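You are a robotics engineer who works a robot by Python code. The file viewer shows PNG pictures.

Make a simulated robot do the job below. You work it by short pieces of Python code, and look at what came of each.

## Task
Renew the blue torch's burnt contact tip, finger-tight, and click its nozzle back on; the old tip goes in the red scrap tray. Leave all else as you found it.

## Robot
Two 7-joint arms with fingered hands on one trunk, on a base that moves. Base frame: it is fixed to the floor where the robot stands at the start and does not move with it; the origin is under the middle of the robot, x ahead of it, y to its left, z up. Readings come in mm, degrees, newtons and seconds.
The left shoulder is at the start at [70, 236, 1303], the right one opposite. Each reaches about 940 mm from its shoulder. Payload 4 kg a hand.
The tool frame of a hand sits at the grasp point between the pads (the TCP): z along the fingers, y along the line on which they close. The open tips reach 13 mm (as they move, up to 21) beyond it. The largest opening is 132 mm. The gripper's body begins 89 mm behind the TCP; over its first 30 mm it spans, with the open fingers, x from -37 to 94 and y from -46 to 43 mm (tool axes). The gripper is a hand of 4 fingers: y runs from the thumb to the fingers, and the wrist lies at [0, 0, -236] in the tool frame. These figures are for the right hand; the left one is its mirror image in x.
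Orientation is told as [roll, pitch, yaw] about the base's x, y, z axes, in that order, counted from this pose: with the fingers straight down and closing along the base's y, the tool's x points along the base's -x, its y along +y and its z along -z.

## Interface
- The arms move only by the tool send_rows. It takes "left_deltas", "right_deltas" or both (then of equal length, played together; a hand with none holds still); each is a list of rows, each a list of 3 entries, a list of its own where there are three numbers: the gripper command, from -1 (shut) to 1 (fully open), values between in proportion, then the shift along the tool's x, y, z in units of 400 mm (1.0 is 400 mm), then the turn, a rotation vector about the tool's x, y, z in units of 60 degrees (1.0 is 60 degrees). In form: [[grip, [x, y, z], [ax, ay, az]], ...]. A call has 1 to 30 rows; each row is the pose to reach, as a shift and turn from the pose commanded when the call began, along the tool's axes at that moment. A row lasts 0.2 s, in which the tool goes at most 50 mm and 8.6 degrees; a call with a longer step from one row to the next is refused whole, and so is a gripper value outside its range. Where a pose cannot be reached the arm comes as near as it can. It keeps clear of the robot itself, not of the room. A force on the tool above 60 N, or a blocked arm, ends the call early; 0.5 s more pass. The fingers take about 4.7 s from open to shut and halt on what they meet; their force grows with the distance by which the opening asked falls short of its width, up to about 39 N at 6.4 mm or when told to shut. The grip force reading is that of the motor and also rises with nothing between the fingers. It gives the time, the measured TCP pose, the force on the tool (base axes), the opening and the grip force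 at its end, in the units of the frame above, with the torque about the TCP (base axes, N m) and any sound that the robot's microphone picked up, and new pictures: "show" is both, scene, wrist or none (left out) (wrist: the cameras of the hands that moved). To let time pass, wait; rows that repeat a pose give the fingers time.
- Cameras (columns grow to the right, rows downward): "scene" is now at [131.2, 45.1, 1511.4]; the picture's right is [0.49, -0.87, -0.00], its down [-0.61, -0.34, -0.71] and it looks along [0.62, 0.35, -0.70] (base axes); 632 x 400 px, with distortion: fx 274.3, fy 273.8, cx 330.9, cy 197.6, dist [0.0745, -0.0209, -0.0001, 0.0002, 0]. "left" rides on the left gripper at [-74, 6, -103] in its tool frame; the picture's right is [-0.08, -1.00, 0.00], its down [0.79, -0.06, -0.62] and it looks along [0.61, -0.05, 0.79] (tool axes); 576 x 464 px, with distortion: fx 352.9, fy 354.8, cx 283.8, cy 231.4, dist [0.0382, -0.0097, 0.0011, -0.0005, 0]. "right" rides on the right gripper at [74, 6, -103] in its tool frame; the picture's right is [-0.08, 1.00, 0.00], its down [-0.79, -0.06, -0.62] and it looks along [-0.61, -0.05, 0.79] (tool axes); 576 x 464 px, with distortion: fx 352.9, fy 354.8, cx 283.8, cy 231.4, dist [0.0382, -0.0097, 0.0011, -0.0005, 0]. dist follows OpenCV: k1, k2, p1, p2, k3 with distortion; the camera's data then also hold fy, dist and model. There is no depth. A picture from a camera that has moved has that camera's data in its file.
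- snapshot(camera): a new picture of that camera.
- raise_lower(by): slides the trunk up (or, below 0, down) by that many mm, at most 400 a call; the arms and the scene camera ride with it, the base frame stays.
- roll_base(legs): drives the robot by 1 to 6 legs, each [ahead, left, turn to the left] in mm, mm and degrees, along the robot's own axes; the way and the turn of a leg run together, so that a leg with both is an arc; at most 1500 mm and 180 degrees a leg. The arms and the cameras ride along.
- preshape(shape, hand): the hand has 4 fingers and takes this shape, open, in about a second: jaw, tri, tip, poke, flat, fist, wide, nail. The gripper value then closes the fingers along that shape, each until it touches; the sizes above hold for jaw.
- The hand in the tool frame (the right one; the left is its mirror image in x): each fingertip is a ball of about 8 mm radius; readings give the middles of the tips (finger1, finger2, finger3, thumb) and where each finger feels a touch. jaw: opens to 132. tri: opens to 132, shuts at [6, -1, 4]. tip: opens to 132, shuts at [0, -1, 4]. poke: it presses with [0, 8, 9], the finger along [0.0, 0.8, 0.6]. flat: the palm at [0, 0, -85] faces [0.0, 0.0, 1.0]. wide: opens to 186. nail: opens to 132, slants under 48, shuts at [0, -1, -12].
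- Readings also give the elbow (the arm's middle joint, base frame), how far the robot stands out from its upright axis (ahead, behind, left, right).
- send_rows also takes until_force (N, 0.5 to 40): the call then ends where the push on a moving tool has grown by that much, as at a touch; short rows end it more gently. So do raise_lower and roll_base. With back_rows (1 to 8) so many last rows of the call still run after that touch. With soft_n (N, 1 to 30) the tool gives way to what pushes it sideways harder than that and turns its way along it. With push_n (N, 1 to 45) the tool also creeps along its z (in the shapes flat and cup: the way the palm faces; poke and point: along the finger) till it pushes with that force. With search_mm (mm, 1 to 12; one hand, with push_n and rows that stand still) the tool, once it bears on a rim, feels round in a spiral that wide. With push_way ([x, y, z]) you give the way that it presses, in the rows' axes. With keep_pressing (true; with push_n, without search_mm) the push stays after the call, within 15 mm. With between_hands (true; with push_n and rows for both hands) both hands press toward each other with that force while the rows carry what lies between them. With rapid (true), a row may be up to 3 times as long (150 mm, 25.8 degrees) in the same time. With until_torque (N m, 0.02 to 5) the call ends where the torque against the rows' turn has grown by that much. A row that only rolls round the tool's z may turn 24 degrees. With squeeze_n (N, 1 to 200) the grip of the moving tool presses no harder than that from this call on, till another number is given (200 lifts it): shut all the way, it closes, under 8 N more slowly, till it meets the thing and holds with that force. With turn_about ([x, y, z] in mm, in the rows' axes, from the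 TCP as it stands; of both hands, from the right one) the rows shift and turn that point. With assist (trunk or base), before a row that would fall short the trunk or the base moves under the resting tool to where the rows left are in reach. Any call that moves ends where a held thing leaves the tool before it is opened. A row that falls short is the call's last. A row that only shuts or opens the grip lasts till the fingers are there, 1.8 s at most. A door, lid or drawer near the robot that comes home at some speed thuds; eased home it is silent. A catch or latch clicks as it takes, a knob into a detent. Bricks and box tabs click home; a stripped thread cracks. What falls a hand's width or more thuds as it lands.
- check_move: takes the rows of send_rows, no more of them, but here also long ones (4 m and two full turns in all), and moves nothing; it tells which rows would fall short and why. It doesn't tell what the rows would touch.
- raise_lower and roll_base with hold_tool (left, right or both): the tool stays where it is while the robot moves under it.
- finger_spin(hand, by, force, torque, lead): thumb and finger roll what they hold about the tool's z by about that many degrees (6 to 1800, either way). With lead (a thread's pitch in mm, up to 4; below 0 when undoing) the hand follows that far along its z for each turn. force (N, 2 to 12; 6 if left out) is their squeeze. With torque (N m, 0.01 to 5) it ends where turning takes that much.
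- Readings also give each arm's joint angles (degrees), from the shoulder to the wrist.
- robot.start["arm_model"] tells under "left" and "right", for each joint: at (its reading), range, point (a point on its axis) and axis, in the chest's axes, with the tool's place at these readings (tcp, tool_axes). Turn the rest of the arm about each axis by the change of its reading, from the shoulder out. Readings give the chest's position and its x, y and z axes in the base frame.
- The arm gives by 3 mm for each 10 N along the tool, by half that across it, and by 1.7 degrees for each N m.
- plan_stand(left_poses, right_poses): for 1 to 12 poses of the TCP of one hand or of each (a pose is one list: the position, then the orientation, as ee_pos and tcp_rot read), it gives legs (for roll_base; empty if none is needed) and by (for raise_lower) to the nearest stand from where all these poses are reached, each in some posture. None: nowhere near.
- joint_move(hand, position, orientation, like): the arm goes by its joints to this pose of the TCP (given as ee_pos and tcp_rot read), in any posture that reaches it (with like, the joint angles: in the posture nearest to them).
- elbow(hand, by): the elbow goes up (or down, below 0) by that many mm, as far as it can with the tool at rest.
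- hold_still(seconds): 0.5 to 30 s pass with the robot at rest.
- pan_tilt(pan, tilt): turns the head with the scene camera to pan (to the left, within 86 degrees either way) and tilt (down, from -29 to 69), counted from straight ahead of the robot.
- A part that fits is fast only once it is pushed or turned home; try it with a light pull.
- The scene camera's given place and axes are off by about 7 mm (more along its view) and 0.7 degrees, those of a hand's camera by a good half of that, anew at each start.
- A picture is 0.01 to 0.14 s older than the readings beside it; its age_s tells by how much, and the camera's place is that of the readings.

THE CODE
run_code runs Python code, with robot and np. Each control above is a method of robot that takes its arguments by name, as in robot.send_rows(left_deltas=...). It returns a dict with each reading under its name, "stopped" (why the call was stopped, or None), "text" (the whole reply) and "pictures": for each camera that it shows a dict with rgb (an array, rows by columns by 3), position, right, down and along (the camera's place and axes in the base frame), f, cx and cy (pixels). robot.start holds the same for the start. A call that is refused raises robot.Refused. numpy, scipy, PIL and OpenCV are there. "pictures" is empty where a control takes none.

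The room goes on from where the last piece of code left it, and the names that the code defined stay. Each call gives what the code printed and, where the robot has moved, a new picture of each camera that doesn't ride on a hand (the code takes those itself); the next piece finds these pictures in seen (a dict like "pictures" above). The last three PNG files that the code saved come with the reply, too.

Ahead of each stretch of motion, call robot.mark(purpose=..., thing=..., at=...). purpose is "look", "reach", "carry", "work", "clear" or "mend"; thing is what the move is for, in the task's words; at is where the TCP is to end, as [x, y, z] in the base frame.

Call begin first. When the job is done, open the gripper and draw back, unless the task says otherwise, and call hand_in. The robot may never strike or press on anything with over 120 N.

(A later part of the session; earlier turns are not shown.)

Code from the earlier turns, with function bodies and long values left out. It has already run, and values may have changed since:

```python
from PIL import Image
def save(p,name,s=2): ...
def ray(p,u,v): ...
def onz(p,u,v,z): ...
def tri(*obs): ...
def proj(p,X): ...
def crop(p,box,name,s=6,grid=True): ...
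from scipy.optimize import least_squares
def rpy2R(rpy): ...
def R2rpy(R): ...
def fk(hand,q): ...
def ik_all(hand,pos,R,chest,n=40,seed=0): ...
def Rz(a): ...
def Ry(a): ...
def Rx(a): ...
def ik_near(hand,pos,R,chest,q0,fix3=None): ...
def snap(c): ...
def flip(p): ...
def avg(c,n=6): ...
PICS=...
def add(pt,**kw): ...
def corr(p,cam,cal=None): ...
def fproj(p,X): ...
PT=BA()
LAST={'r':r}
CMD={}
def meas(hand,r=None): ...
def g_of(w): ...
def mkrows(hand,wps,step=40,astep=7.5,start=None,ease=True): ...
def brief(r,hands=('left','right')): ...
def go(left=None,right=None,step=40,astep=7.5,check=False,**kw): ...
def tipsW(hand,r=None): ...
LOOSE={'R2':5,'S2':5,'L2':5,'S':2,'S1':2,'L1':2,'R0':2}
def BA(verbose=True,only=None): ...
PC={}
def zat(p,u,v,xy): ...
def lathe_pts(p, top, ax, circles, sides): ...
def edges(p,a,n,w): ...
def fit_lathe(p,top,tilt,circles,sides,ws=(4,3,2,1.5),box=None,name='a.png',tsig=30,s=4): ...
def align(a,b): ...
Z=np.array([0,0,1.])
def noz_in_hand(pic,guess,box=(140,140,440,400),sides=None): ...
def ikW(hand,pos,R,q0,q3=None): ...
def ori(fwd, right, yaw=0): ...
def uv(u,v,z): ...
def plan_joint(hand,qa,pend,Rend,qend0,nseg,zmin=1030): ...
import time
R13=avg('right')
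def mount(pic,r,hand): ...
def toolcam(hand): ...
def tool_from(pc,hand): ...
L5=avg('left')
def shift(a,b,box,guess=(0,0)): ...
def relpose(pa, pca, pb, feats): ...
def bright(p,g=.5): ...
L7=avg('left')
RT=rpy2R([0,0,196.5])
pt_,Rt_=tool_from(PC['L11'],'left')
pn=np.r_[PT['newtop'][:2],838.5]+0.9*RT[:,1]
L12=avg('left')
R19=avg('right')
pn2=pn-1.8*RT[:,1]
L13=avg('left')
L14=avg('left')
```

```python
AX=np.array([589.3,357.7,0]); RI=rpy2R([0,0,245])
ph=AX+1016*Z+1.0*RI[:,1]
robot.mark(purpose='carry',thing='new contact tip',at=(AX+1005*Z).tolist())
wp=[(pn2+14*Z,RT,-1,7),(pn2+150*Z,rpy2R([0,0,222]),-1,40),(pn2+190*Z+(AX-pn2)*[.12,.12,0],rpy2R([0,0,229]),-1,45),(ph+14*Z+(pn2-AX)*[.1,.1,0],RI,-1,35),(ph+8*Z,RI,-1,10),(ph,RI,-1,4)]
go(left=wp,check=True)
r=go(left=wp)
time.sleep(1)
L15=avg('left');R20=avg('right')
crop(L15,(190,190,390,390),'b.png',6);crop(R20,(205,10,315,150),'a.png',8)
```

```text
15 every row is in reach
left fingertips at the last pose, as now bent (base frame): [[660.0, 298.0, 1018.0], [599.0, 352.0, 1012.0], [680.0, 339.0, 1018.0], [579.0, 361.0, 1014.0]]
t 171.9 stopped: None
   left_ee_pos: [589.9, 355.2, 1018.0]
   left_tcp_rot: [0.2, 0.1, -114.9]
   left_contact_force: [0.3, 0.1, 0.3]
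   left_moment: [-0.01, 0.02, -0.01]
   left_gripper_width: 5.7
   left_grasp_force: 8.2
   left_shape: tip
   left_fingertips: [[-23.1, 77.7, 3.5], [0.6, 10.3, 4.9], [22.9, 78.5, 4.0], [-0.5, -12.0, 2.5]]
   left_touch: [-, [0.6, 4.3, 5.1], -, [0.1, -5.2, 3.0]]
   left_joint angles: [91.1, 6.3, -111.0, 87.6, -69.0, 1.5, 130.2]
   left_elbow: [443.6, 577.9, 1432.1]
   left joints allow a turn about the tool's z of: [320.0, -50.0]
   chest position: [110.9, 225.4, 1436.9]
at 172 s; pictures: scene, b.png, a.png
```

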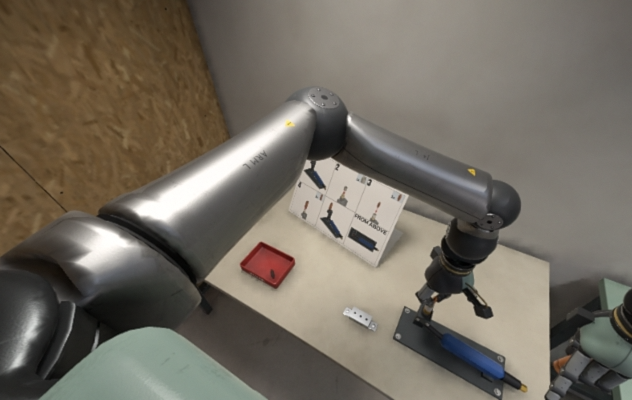

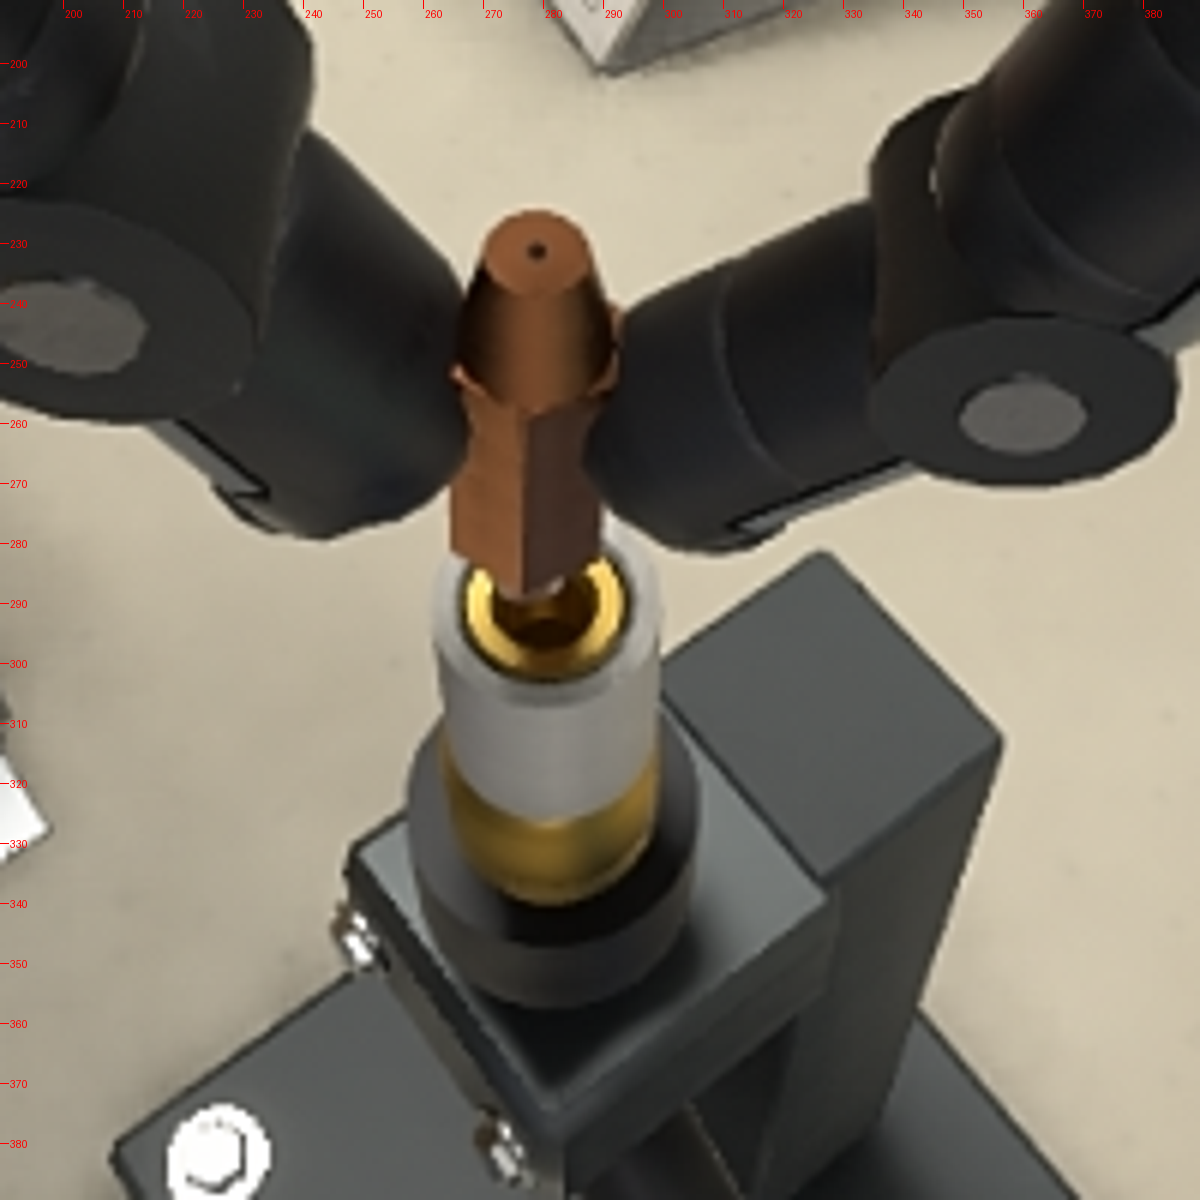

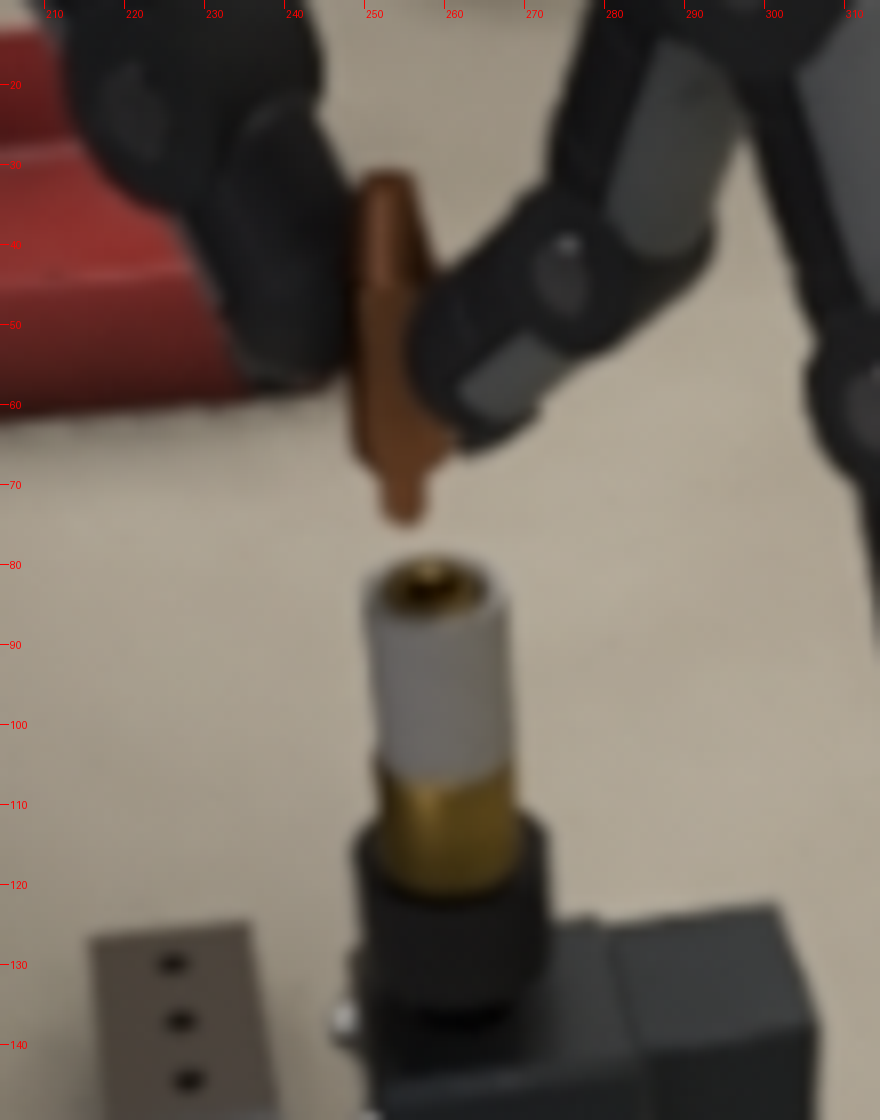

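```python
PICS['L15']=(L15,'left');LOOSE['L15']=1.6;PICS['R20']=(R20,'right');LOOSE['R20']=1.6
add('hole',L15=(280.3,290),L8=(282.4,287),R20=(258.3,83.2,.7))
add('scrNL',L15=(226,382));add('post',L15=(326.3,281.2,1),R20=(301.3,122.3,1));add('clL',L15=(249.5,346,1.5),R20=(247.3,137,1));add('clR',L15=(273.5,382.3,1.5))
add('cardBR',L15=(291,202,1.5));add('holeR',R20=(228.1,144.6));add('holeL',R20=(226.1,130));add('blkFL',R20=(235.6,124.8,.7))
add('sleevetop',R20=(258.8,83.3))
BA(only=['hole','oldtop','sleevetop'])
pt_,Rt_=tool_from(PC['L15'],'left'); print(pt_,R2rpy(Rt_),CMD['left'][0])
ht=tri((PC['L15'],278.9,231.3),(PC['R20'],253,31.9));stud=tri((PC['L15'],277.8,284.7),(PC['R20'],255,74.4))
print(ht,stud)
for X in (ht[0],stud[0],PT['hole']): print((Rt_.T@(X-pt_)).round(1))
```

```text
known TL [-4.1 -2.2]
scene [-5.85  4.87 10.47 -0.48 -0.27 -0.11] [2.58 2.21 2.21 0.17 0.18 0.16]
left [ 4.25 -0.89  1.98  0.09 -0.07  0.04] [0.43 0.41 0.94 0.12 0.12 0.13]
right [ 0.81 -1.07  2.69  0.3  -0.24 -0.02] [0.43 0.43 0.84 0.1  0.1  0.12]
hole [589.3 357.7 984. ] [0.4 0.7 1.2]
oldtop [ 589.2  357.5 1013.3] [0.5 0.5 0.8]
sleevetop [589.5 358.  983.4] [0.4 0.4 0.7]
cost 42.75710115473513
[ 588.48611063  354.63079609 1019.43293732] [   0.32462805    0.178495   -114.95940899] [ 590.20630779  357.27738174 1016.        ]
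(array([ 588.9,  355.3, 1028.4]), [0.0, 0.0]) (array([587.6, 355.4, 993.4]), [0.1, 0.1])
[ 0.8  0.1 -9. ]
[ 0.2 -1.3 26. ]
[ 3.  -0.7 35.4]
at 172 s; pictures: none, as the robot has not moved
```

```python
pc=CMD['left'][0]+2.4*RI[:,0]+0.4*RI[:,1]-6.5*Z
r=go(left=[(pc,RI,-1,3.5)])
L16=avg('left');R21=avg('right')
crop(L16,(190,190,390,400),'b.png',6);crop(R21,(205,10,315,150),'a.png',8)
FE2=[(PT['scrNL'],12),(PT['post'],10),(PT['clL'],8),(PT['clR'],8),(AX+[0,0,949]-10*RI[:,0],14),(PT['cardBR'],10)]
pc16,e=relpose(L15,PC['L15'],L16,FE2); pt_,Rt_=tool_from(pc16,'left'); print(e,pt_,Rt_.T@(PT['hole']-pt_))
```

```text
t 172.6 stopped: None
   left_ee_pos: [590.3, 357.2, 1009.9]
   left_tcp_rot: [0.2, 0.1, -114.9]
   left_contact_force: [0.0, 0.0, -0.8]
   left_moment: [-0.04, 0.02, -0.01]
   left_gripper_width: 5.7
   left_grasp_force: 7.8
   left_shape: tip
   left_fingertips: [[-23.1, 77.7, 3.5], [0.6, 10.3, 4.9], [22.9, 78.5, 4.0], [-0.5, -12.0, 2.5]]
   left_touch: [-, [0.5, 4.3, 4.7], -, [-0.4, -5.1, 2.7]]
   left_joint angles: [90.5, 6.3, -111.4, 86.7, -68.5, 1.1, 129.3]
   left_elbow: [437.8, 575.8, 1429.8]
   left joints allow a turn about the tool's z of: [320.0, -50.0]
   chest position: [110.9, 225.5, 1436.9]
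0.9114178152434533 [ 590.00744584  357.62145111 1012.42084644] [-0.35560809 -0.7923771  28.41499696]
at 173 s; pictures: scene, b.png, a.png
```

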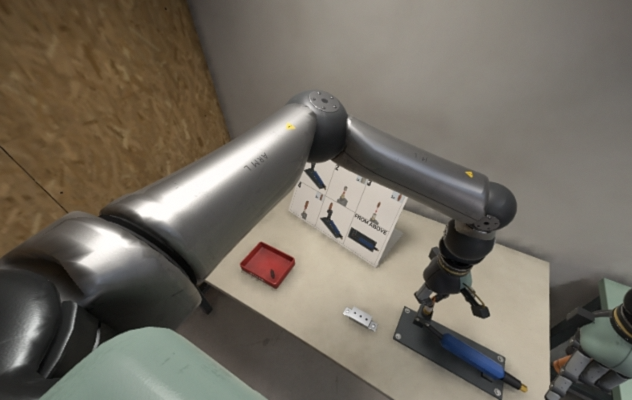

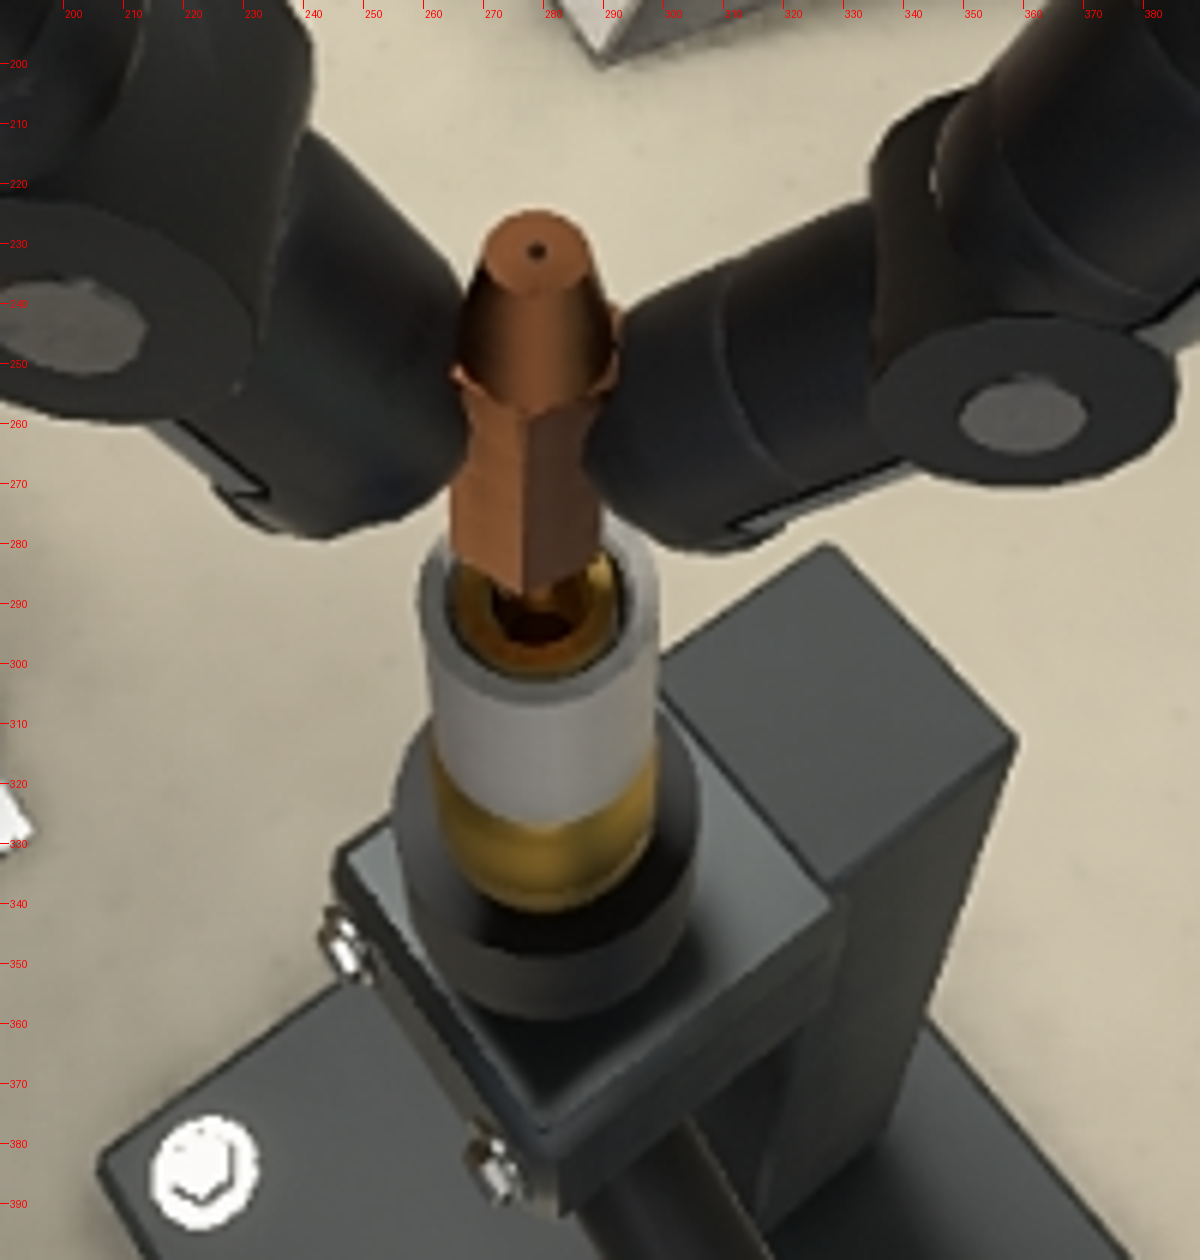

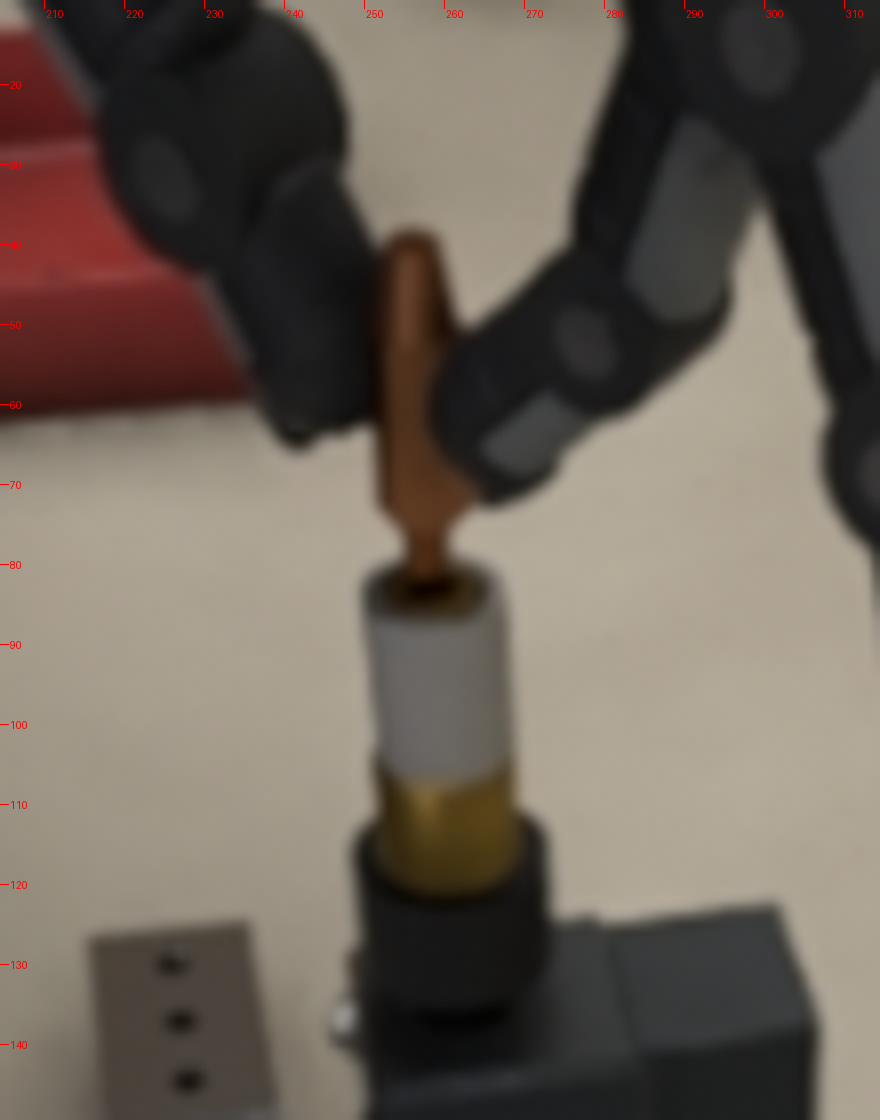

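```python
robot.mark(purpose='work',thing='new contact tip',at=(AX+1002*Z).tolist())
r=go(left=[(pc-3*Z,RI,-1,1.5),(pc-8.5*Z,RI,-1,0.7)],until_force=3)
L17=avg('left');R22=avg('right')
crop(L17,(190,190,390,400),'b.png',6);crop(R22,(205,10,315,150),'a.png',8)
pc17,e=relpose(L16,pc16,L17,FE2); pt_,Rt_=tool_from(pc17,'left'); print(e,pt_,Rt_.T@(PT['hole']-pt_))
```

```text
t 174.0 stopped: stopped in row 4 (left hand): the force on the tool changed by as much as was asked; the commanded pose now lies on the row's line, as far along as the tool got
   left_ee_pos: [590.6, 357.2, 1007.6]
   left_tcp_rot: [0.2, 0.1, -114.9]
   left_contact_force: [-2.8, 0.2, -1.9]
   left_moment: [0.0, -0.03, 0.02]
   left_gripper_width: 5.7
   left_grasp_force: 7.9
   left_shape: tip
   left_fingertips: [[-23.1, 77.7, 3.5], [0.6, 10.3, 4.9], [22.9, 78.5, 4.0], [-0.5, -13.2, 2.2]]
   left_touch: [-, [0.6, 3.9, 5.1], -, [-0.8, -6.3, 3.4]]
   left_joint angles: [90.0, 6.2, -111.6, 86.5, -68.1, 0.8, 129.2]
   left_elbow: [440.3, 577.3, 1427.5]
   left joints allow a turn about the tool's z of: [320.0, -50.0]
   chest position: [110.7, 225.3, 1436.9]
   stopped in row 4 (left hand): the force on the tool changed by as much as was asked; the commanded pose now lies on the row's line, as far along as the tool got
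2.4030072796974196 [ 589.65818048  356.92861174 1008.87026365] [ 0.44636533 -0.77577845 24.8648259 ]
at 174 s; pictures: scene, b.png, a.png
```

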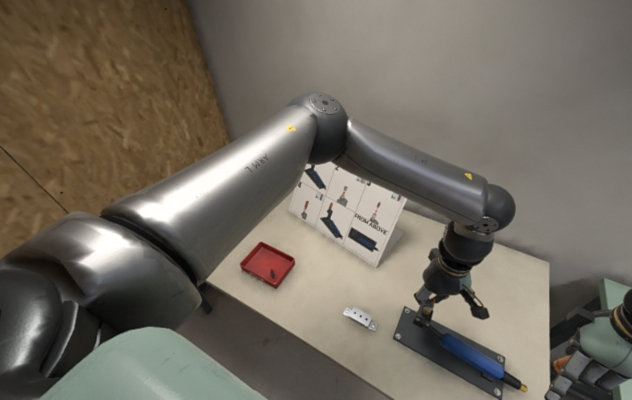

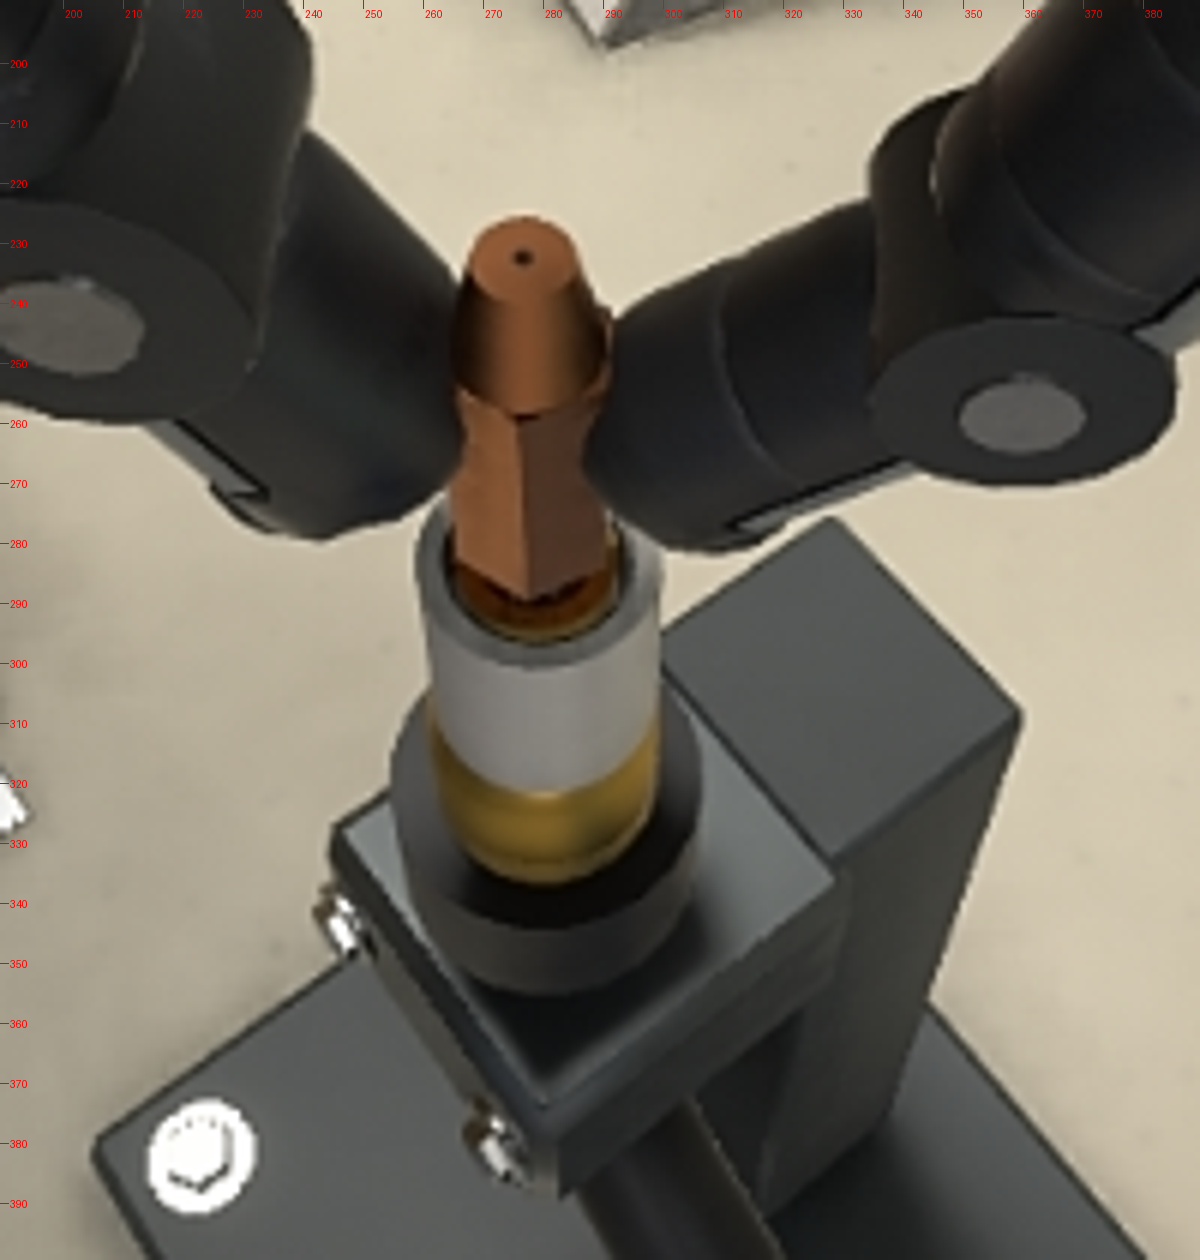

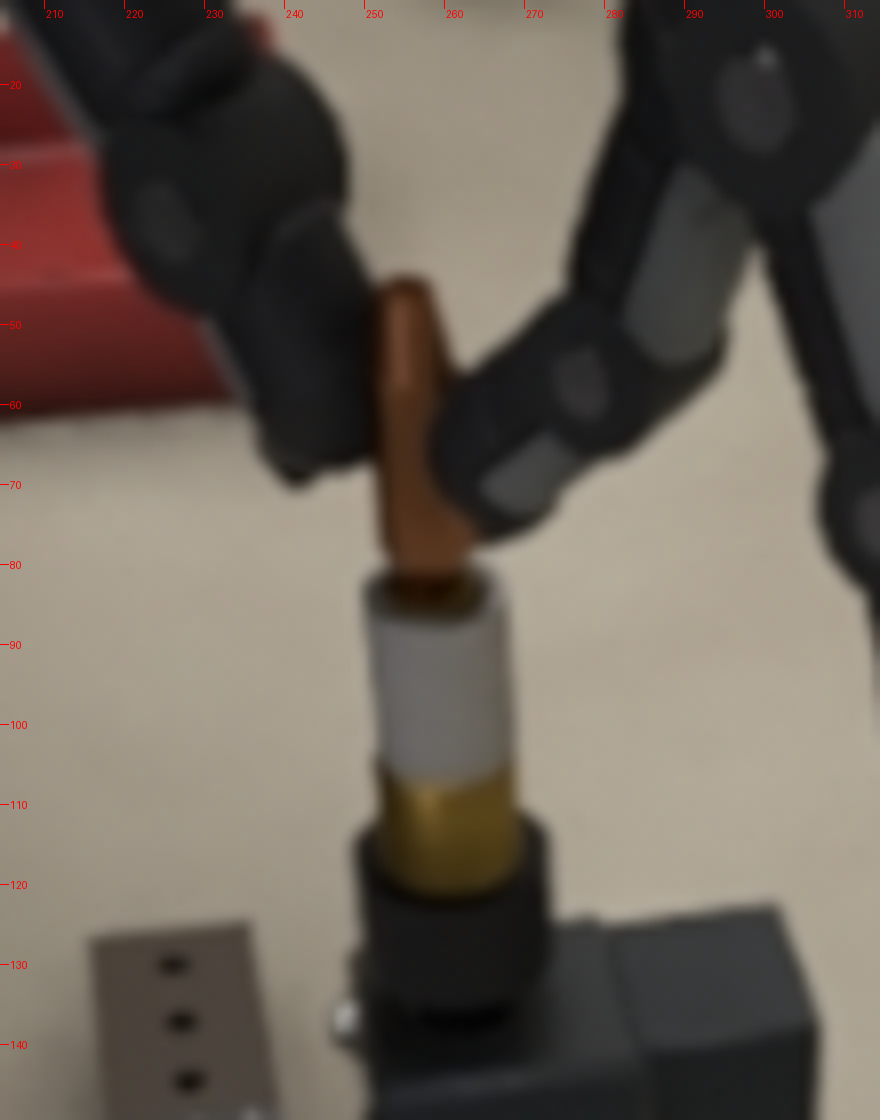

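```python
rows=[[-1,(RI.T@np.array([-.4,0,0])/400).tolist(),[0,0,i*16/60]] for i in range(1,16)]
print(robot.check_move(left_deltas=rows)['text'])
LAST['r']=r=robot.send_rows(left_deltas=rows,push_n=2,until_torque=0.12,turn_about=[0.2,-0.8,0]); brief(r,('left',))
L18=avg('left');R23=avg('right')
crop(L18,(190,190,390,400),'b.png',6);crop(R23,(205,10,315,150),'a.png',8)
```

```text
every row is in reach
left fingertips at the last pose, as now bent (base frame): [[608.0, 438.0, 1004.0], [591.0, 368.0, 1002.0], [562.0, 434.0, 1003.0], [593.0, 345.0, 1004.0]]
t 177.4 stopped: None
   left_ee_pos: [589.9, 359.0, 1005.7]
   left_tcp_rot: [0.3, 0.1, 4.8]
   left_contact_force: [-0.5, -1.5, 0.1]
   left_moment: [-0.01, -0.01, -0.02]
   left_gripper_width: 6.6
   left_grasp_force: 7.6
   left_shape: tip
   left_fingertips: [[-23.1, 77.7, 3.5], [0.0, 8.5, 4.4], [22.9, 78.5, 4.0], [-0.5, -13.2, 2.2]]
   left_touch: [-, [0.4, 3.9, 5.2], -, [-0.1, -5.6, 2.7]]
   left_joint angles: [112.3, -11.1, -147.3, 92.6, -27.9, 19.3, -88.4]
   left_elbow: [439.3, 482.7, 1543.1]
   left joints allow a turn about the tool's z of: [80.0, -290.0]
   chest position: [112.5, 224.0, 1436.7]
at 177 s; pictures: scene, b.png, a.png
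```

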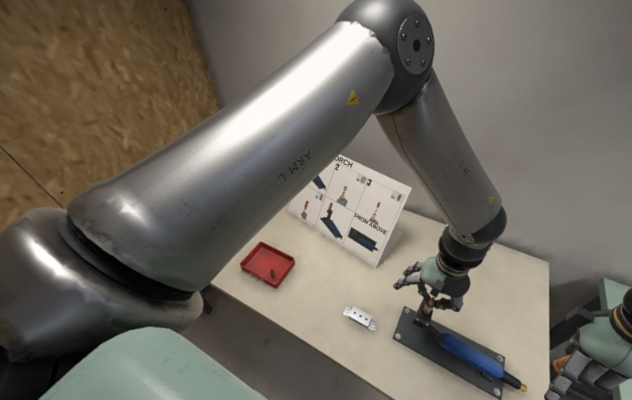

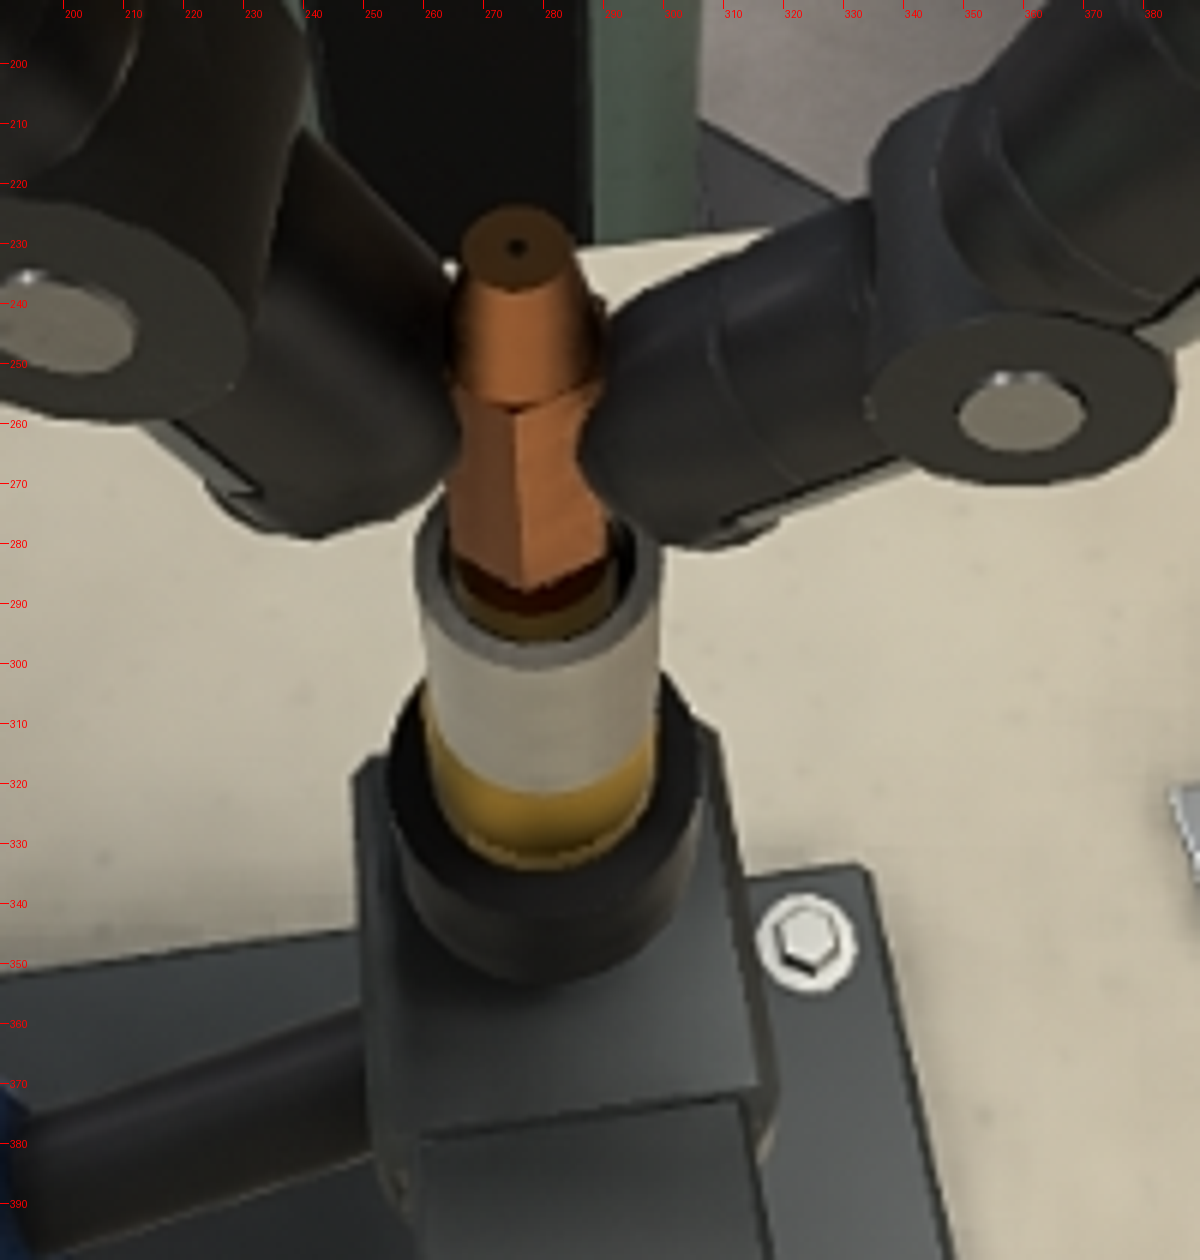

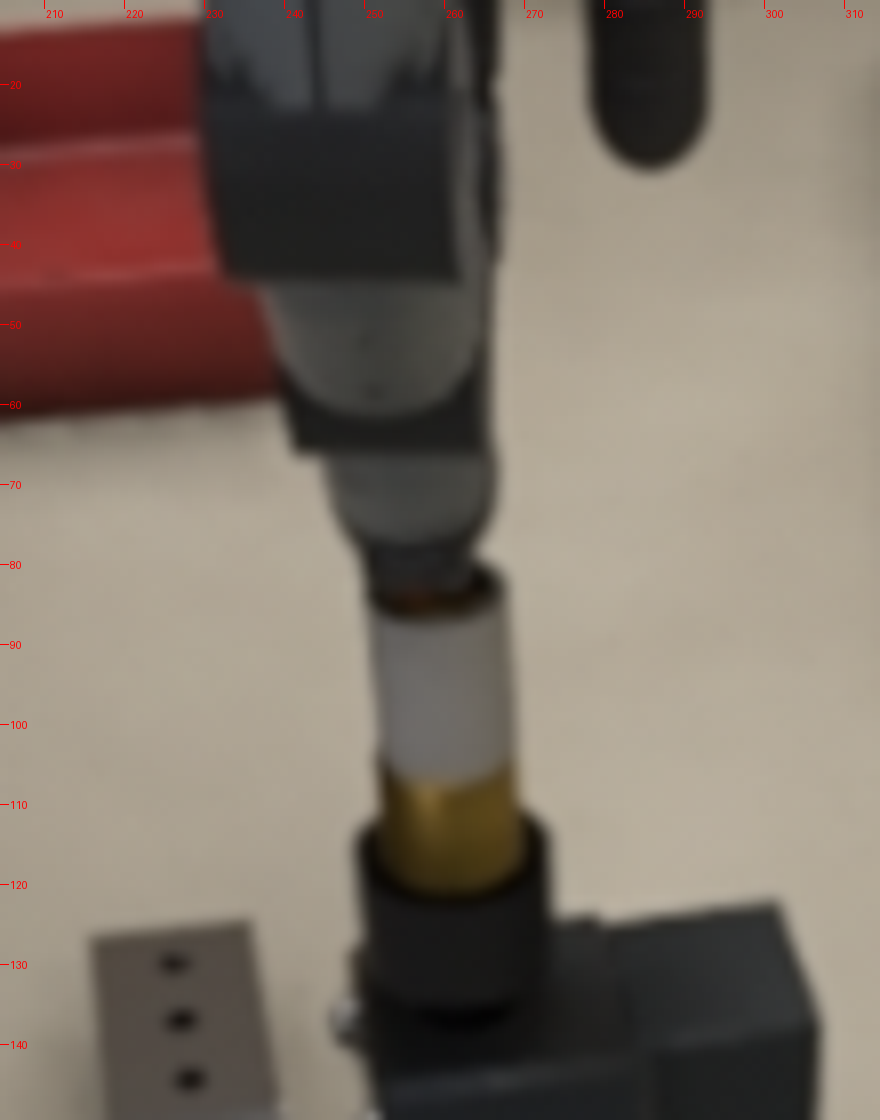

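```python
def campose(pic,pts):
    q0=corr(pic,'left'); Xs=np.array([p[0] for p in pts]); uvs=np.array([p[1] for p in pts])
    s=least_squares(lambda e: np.r_[((fproj(corr(q0,None,e),Xs)-uvs)/.4).ravel(),e/np.array([.9,.9,.9,.1,.1,.1])],np.zeros(6))
    return corr(q0,None,s.x)
pc18=campose(L18,[(PT['scrFL'],(324,346.5)),(PT['hole'],(278.5,284))])
pt_,Rt_=tool_from(pc18,'left'); print(pt_,Rt_.T@(PT['hole']-pt_))
print('L18 top',zat(pc18,275.5,230.5,PT['hole']),'L17 top',zat(pc17,276.6,232.2,PT['hole']))
for nm,pcx,uv_ in (('L5',PC['L5'],(276.3,254.5)),('L7',PC['L7'],(275,253.5)),('L17',pc17,(276,259.7)),('L18',pc18,(275.3,258.2))):
    a,b=tool_from(pcx,'left'); print(nm,'hex top',zat(pcx,*uv_,PT['hole']-5.5*b[:,0]))
ims=[Image.fromarray(bright(x,.6)['rgb']).crop((250,215,310,310)).resize((420,665),Image.BICUBIC) for x in (L7,L17,L18)]
W=Image.new('RGB',(1260,665));[W.paste(im,(420*i,0)) for i,im in enumerate(ims)];W.save('a.png')
```

```text
[ 623.01422302  366.21032904 1062.03288862] [43.28252427 -8.12122002 73.19302875]
L18 top (np.float64(1017.5), -0.6) L17 top (np.float64(1017.6), 0.0)
L5 hex top (np.float64(1005.1), -0.6)
L7 hex top (np.float64(1009.5), 0.6)
L17 hex top (np.float64(1009.3), -0.1)
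L18 hex top (np.float64(997.0), -0.5)
at 177 s; pictures: a.png
```

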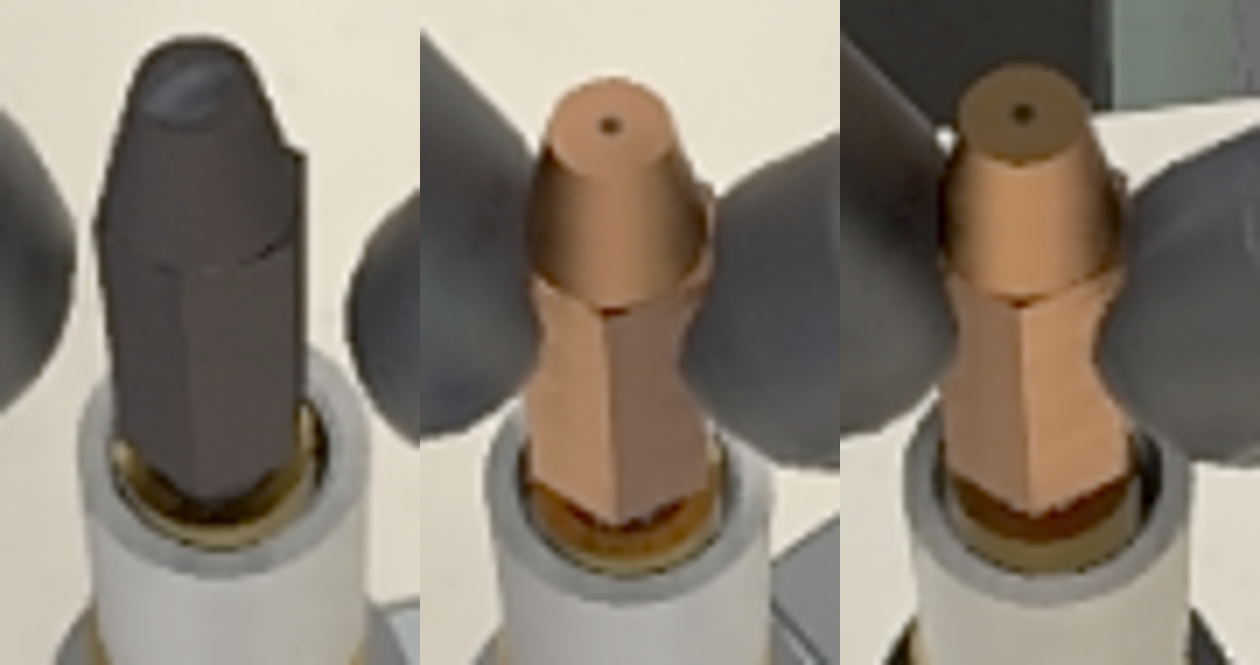

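```python
pc18=campose(L18,[(PT['scrNL'],(324,346.5)),(PT['hole'],(278.5,284))])
pt_,Rt_=tool_from(pc18,'left'); print(pt_,Rt_.T@(PT['hole']-pt_))
print('L18 top',zat(pc18,275.5,230.5,PT['hole']),'L17 top',zat(pc17,276.6,232.2,PT['hole']))
print(tri((pc18,275.5,230.5),(pc17,276.6,232.2)))
for nm,pcx,uv_ in (('L5',PC['L5'],(277.8,285)),('L7',PC['L7'],(277.7,286.5)),('L17',pc17,(277.8,289.7)),('L18',pc18,(276.7,288))):
    a,b=tool_from(pcx,'left'); print(nm,'hex bottom',zat(pcx,*uv_,PT['hole']-5.5*b[:,0]))
print('R22 top',zat(PC['R20'],255.2,45,PT['hole']),'R20',zat(PC['R20'],253,31.9,ht[0]))
```

```text
[ 588.32724984  358.26499553 1006.79606229] [-0.8927535  -0.75940597 22.79446064]
L18 top (np.float64(1018.3), 0.1) L17 top (np.float64(1017.6), 0.0)
(array([ 589.1,  357.5, 1018. ]), [0.1, 0.1])
L5 hex bottom (np.float64(984.8), -0.4)
L7 hex bottom (np.float64(987.8), 0.4)
L17 hex bottom (np.float64(988.4), -0.2)
L18 hex bottom (np.float64(990.1), -0.0)
R22 top (np.float64(1017.3), -0.0) R20 (np.float64(1028.4), -0.0)
at 177 s; pictures: none, as the robot has not moved
```

```python
rows=[[-1,[0,0,0],[0,0,i*12/60]] for i in range(1,6)]
LAST['r']=r=robot.send_rows(left_deltas=rows,push_n=3,until_torque=0.12,turn_about=[0,-0.8,0]); brief(r,('left',))
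L19=avg('left');R24=avg('right')
rows=[[-1,[0,0,-i*.6/400],[0,0,0]] for i in range(1,6)]
LAST['r']=r=robot.send_rows(left_deltas=rows,until_force=6); brief(r,('left',))
L20=avg('left');R25=avg('right')
def strip(ps,box,s,name,g=.7):
    w,h=(box[2]-box[0])*s,(box[3]-box[1])*s; W=Image.new('RGB',(w*len(ps),h))
    for i,x in enumerate(ps): crop(bright(x,g),box,'/tmp/_t.png',s); W.paste(Image.open('/tmp/_t.png'),(w*i,0))
    W.save(name)
strip([L18,L19,L20],(250,215,310,310),7,'a.png');strip([R13,R22,R24,R25],(238,35,278,110),8,'b.png')
```

```text
t 178.8 stopped: None
   left_ee_pos: [590.6, 358.1, 1005.2]
   left_tcp_rot: [0.0, 0.0, -55.3]
   left_contact_force: [-0.2, -2.3, 3.1]
   left_moment: [-0.01, 0.01, 0.04]
   left_gripper_width: 6.7
   left_grasp_force: 8.0
   left_shape: tip
   left_fingertips: [[-23.1, 77.7, 3.5], [0.0, 8.5, 4.4], [22.9, 78.5, 4.0], [-0.5, -13.2, 2.2]]
   left_touch: [-, [0.0, 3.4, 4.0], -, [0.4, -5.2, 3.8]]
   left_joint angles: [112.2, -11.2, -147.6, 92.3, -27.4, 19.5, -148.4]
   left_elbow: [439.3, 482.7, 1543.1]
   left joints allow a turn about the tool's z of: [20.0, -350.0]
   chest position: [112.3, 224.1, 1436.7]
t 180.2 stopped: None
   left_ee_pos: [591.2, 357.7, 1006.1]
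   left_tcp_rot: [-0.2, 0.0, -55.0]
   left_contact_force: [1.2, -2.7, -2.4]
   left_moment: [-0.04, 0.02, 0.0]
   left_gripper_width: 6.6
   left_grasp_force: 8.3
   left_shape: tip
   left_fingertips: [[-23.1, 77.7, 3.5], [0.0, 8.5, 4.4], [22.9, 78.5, 4.0], [-0.5, -13.2, 2.2]]
   left_touch: [-, [0.3, 3.7, 5.1], -, [-0.2, -5.7, 2.3]]
   left_joint angles: [108.1, -5.9, -139.8, 91.4, -37.9, 16.9, -154.3]
   left_elbow: [441.5, 512.3, 1520.9]
   left joints allow a turn about the tool's z of: [20.0, -350.0]
   chest position: [112.6, 223.4, 1436.0]
at 180 s; pictures: scene, a.png, _t.png, b.png
```

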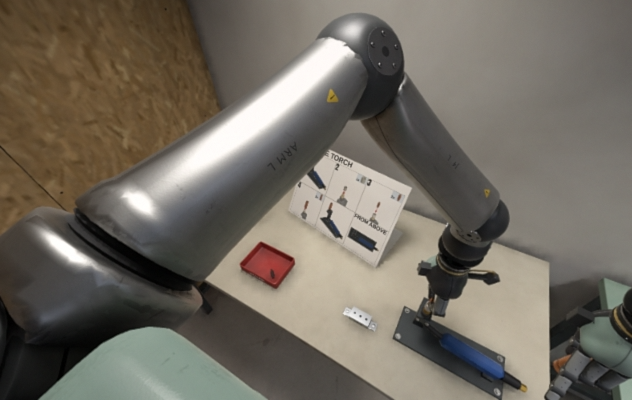

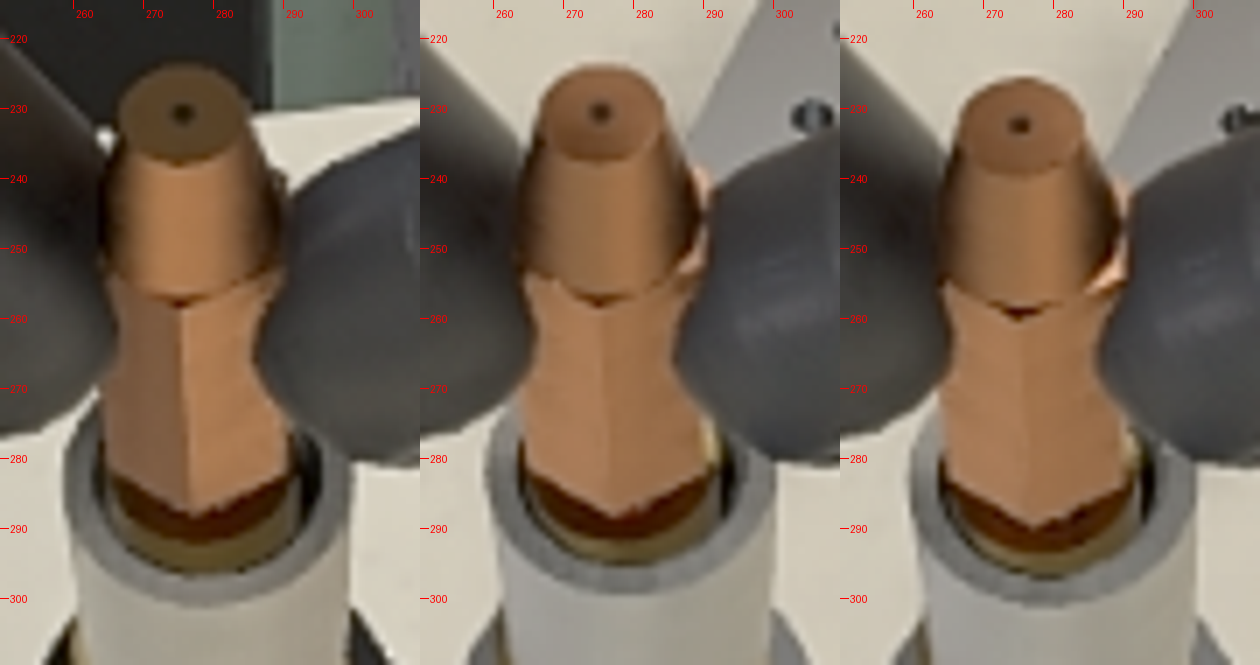

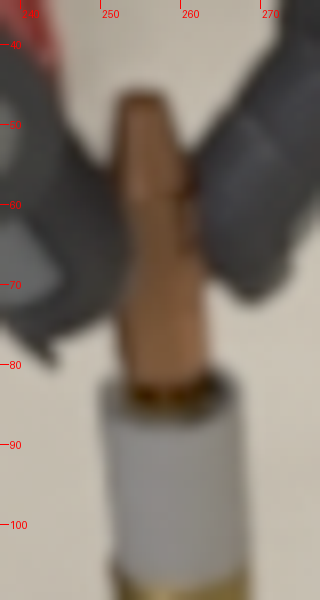

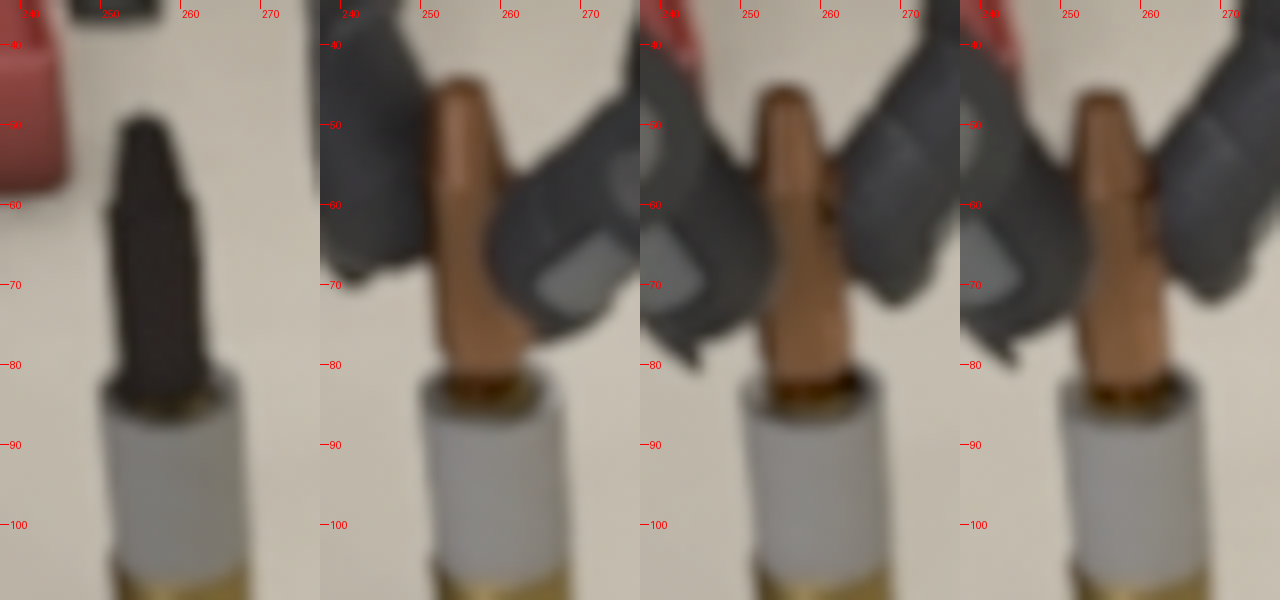

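```python
LAST['r']=r=robot.finger_spin(hand='left',by=1500,force=8,lead=1.0)
brief(r,('left',))
L21=avg('left');R26=avg('right')
def strip(ps,box,s,name,g=.7):
    w,h=(box[2]-box[0])*s,(box[3]-box[1])*s; W=Image.new('RGB',(w*len(ps),h))
    for i,x in enumerate(ps): crop(bright(x,g),box,name,s); W.paste(Image.open(name).copy(),(w*i,0))
    W.save(name)
strip([L5,L20,L21],(250,215,310,310),7,'a.png');strip([R13,R22,R25,R26],(238,35,278,110),8,'b.png')
```

```text
t 242.4 stopped: None
   left_ee_pos: [590.7, 358.2, 1002.5]
   left_tcp_rot: [-0.4, 0.5, -55.0]
   left_contact_force: [-0.8, 0.9, -0.7]
   left_mean force: [0.0, -0.36, -0.84]
   left_moment: [0.03, -0.03, -0.01]
   left_gripper_width: 13.0
   left_grasp_force: 0.1
   left_shape: tip
   left_fingertips: [[-23.6, 91.6, -4.3], [-0.8, 13.8, 5.0], [22.7, 93.3, -3.7], [-1.0, -15.7, 2.6]]
   left_joint angles: [92.6, 4.3, -116.6, 85.9, -64.2, 4.7, -169.4]
   left_elbow: [440.9, 567.9, 1442.1]
   chest position: [111.6, 224.9, 1438.3]
   fingers rolled: 1080.0
   strokes: 7
at 242 s; pictures: scene, a.png, b.png
```

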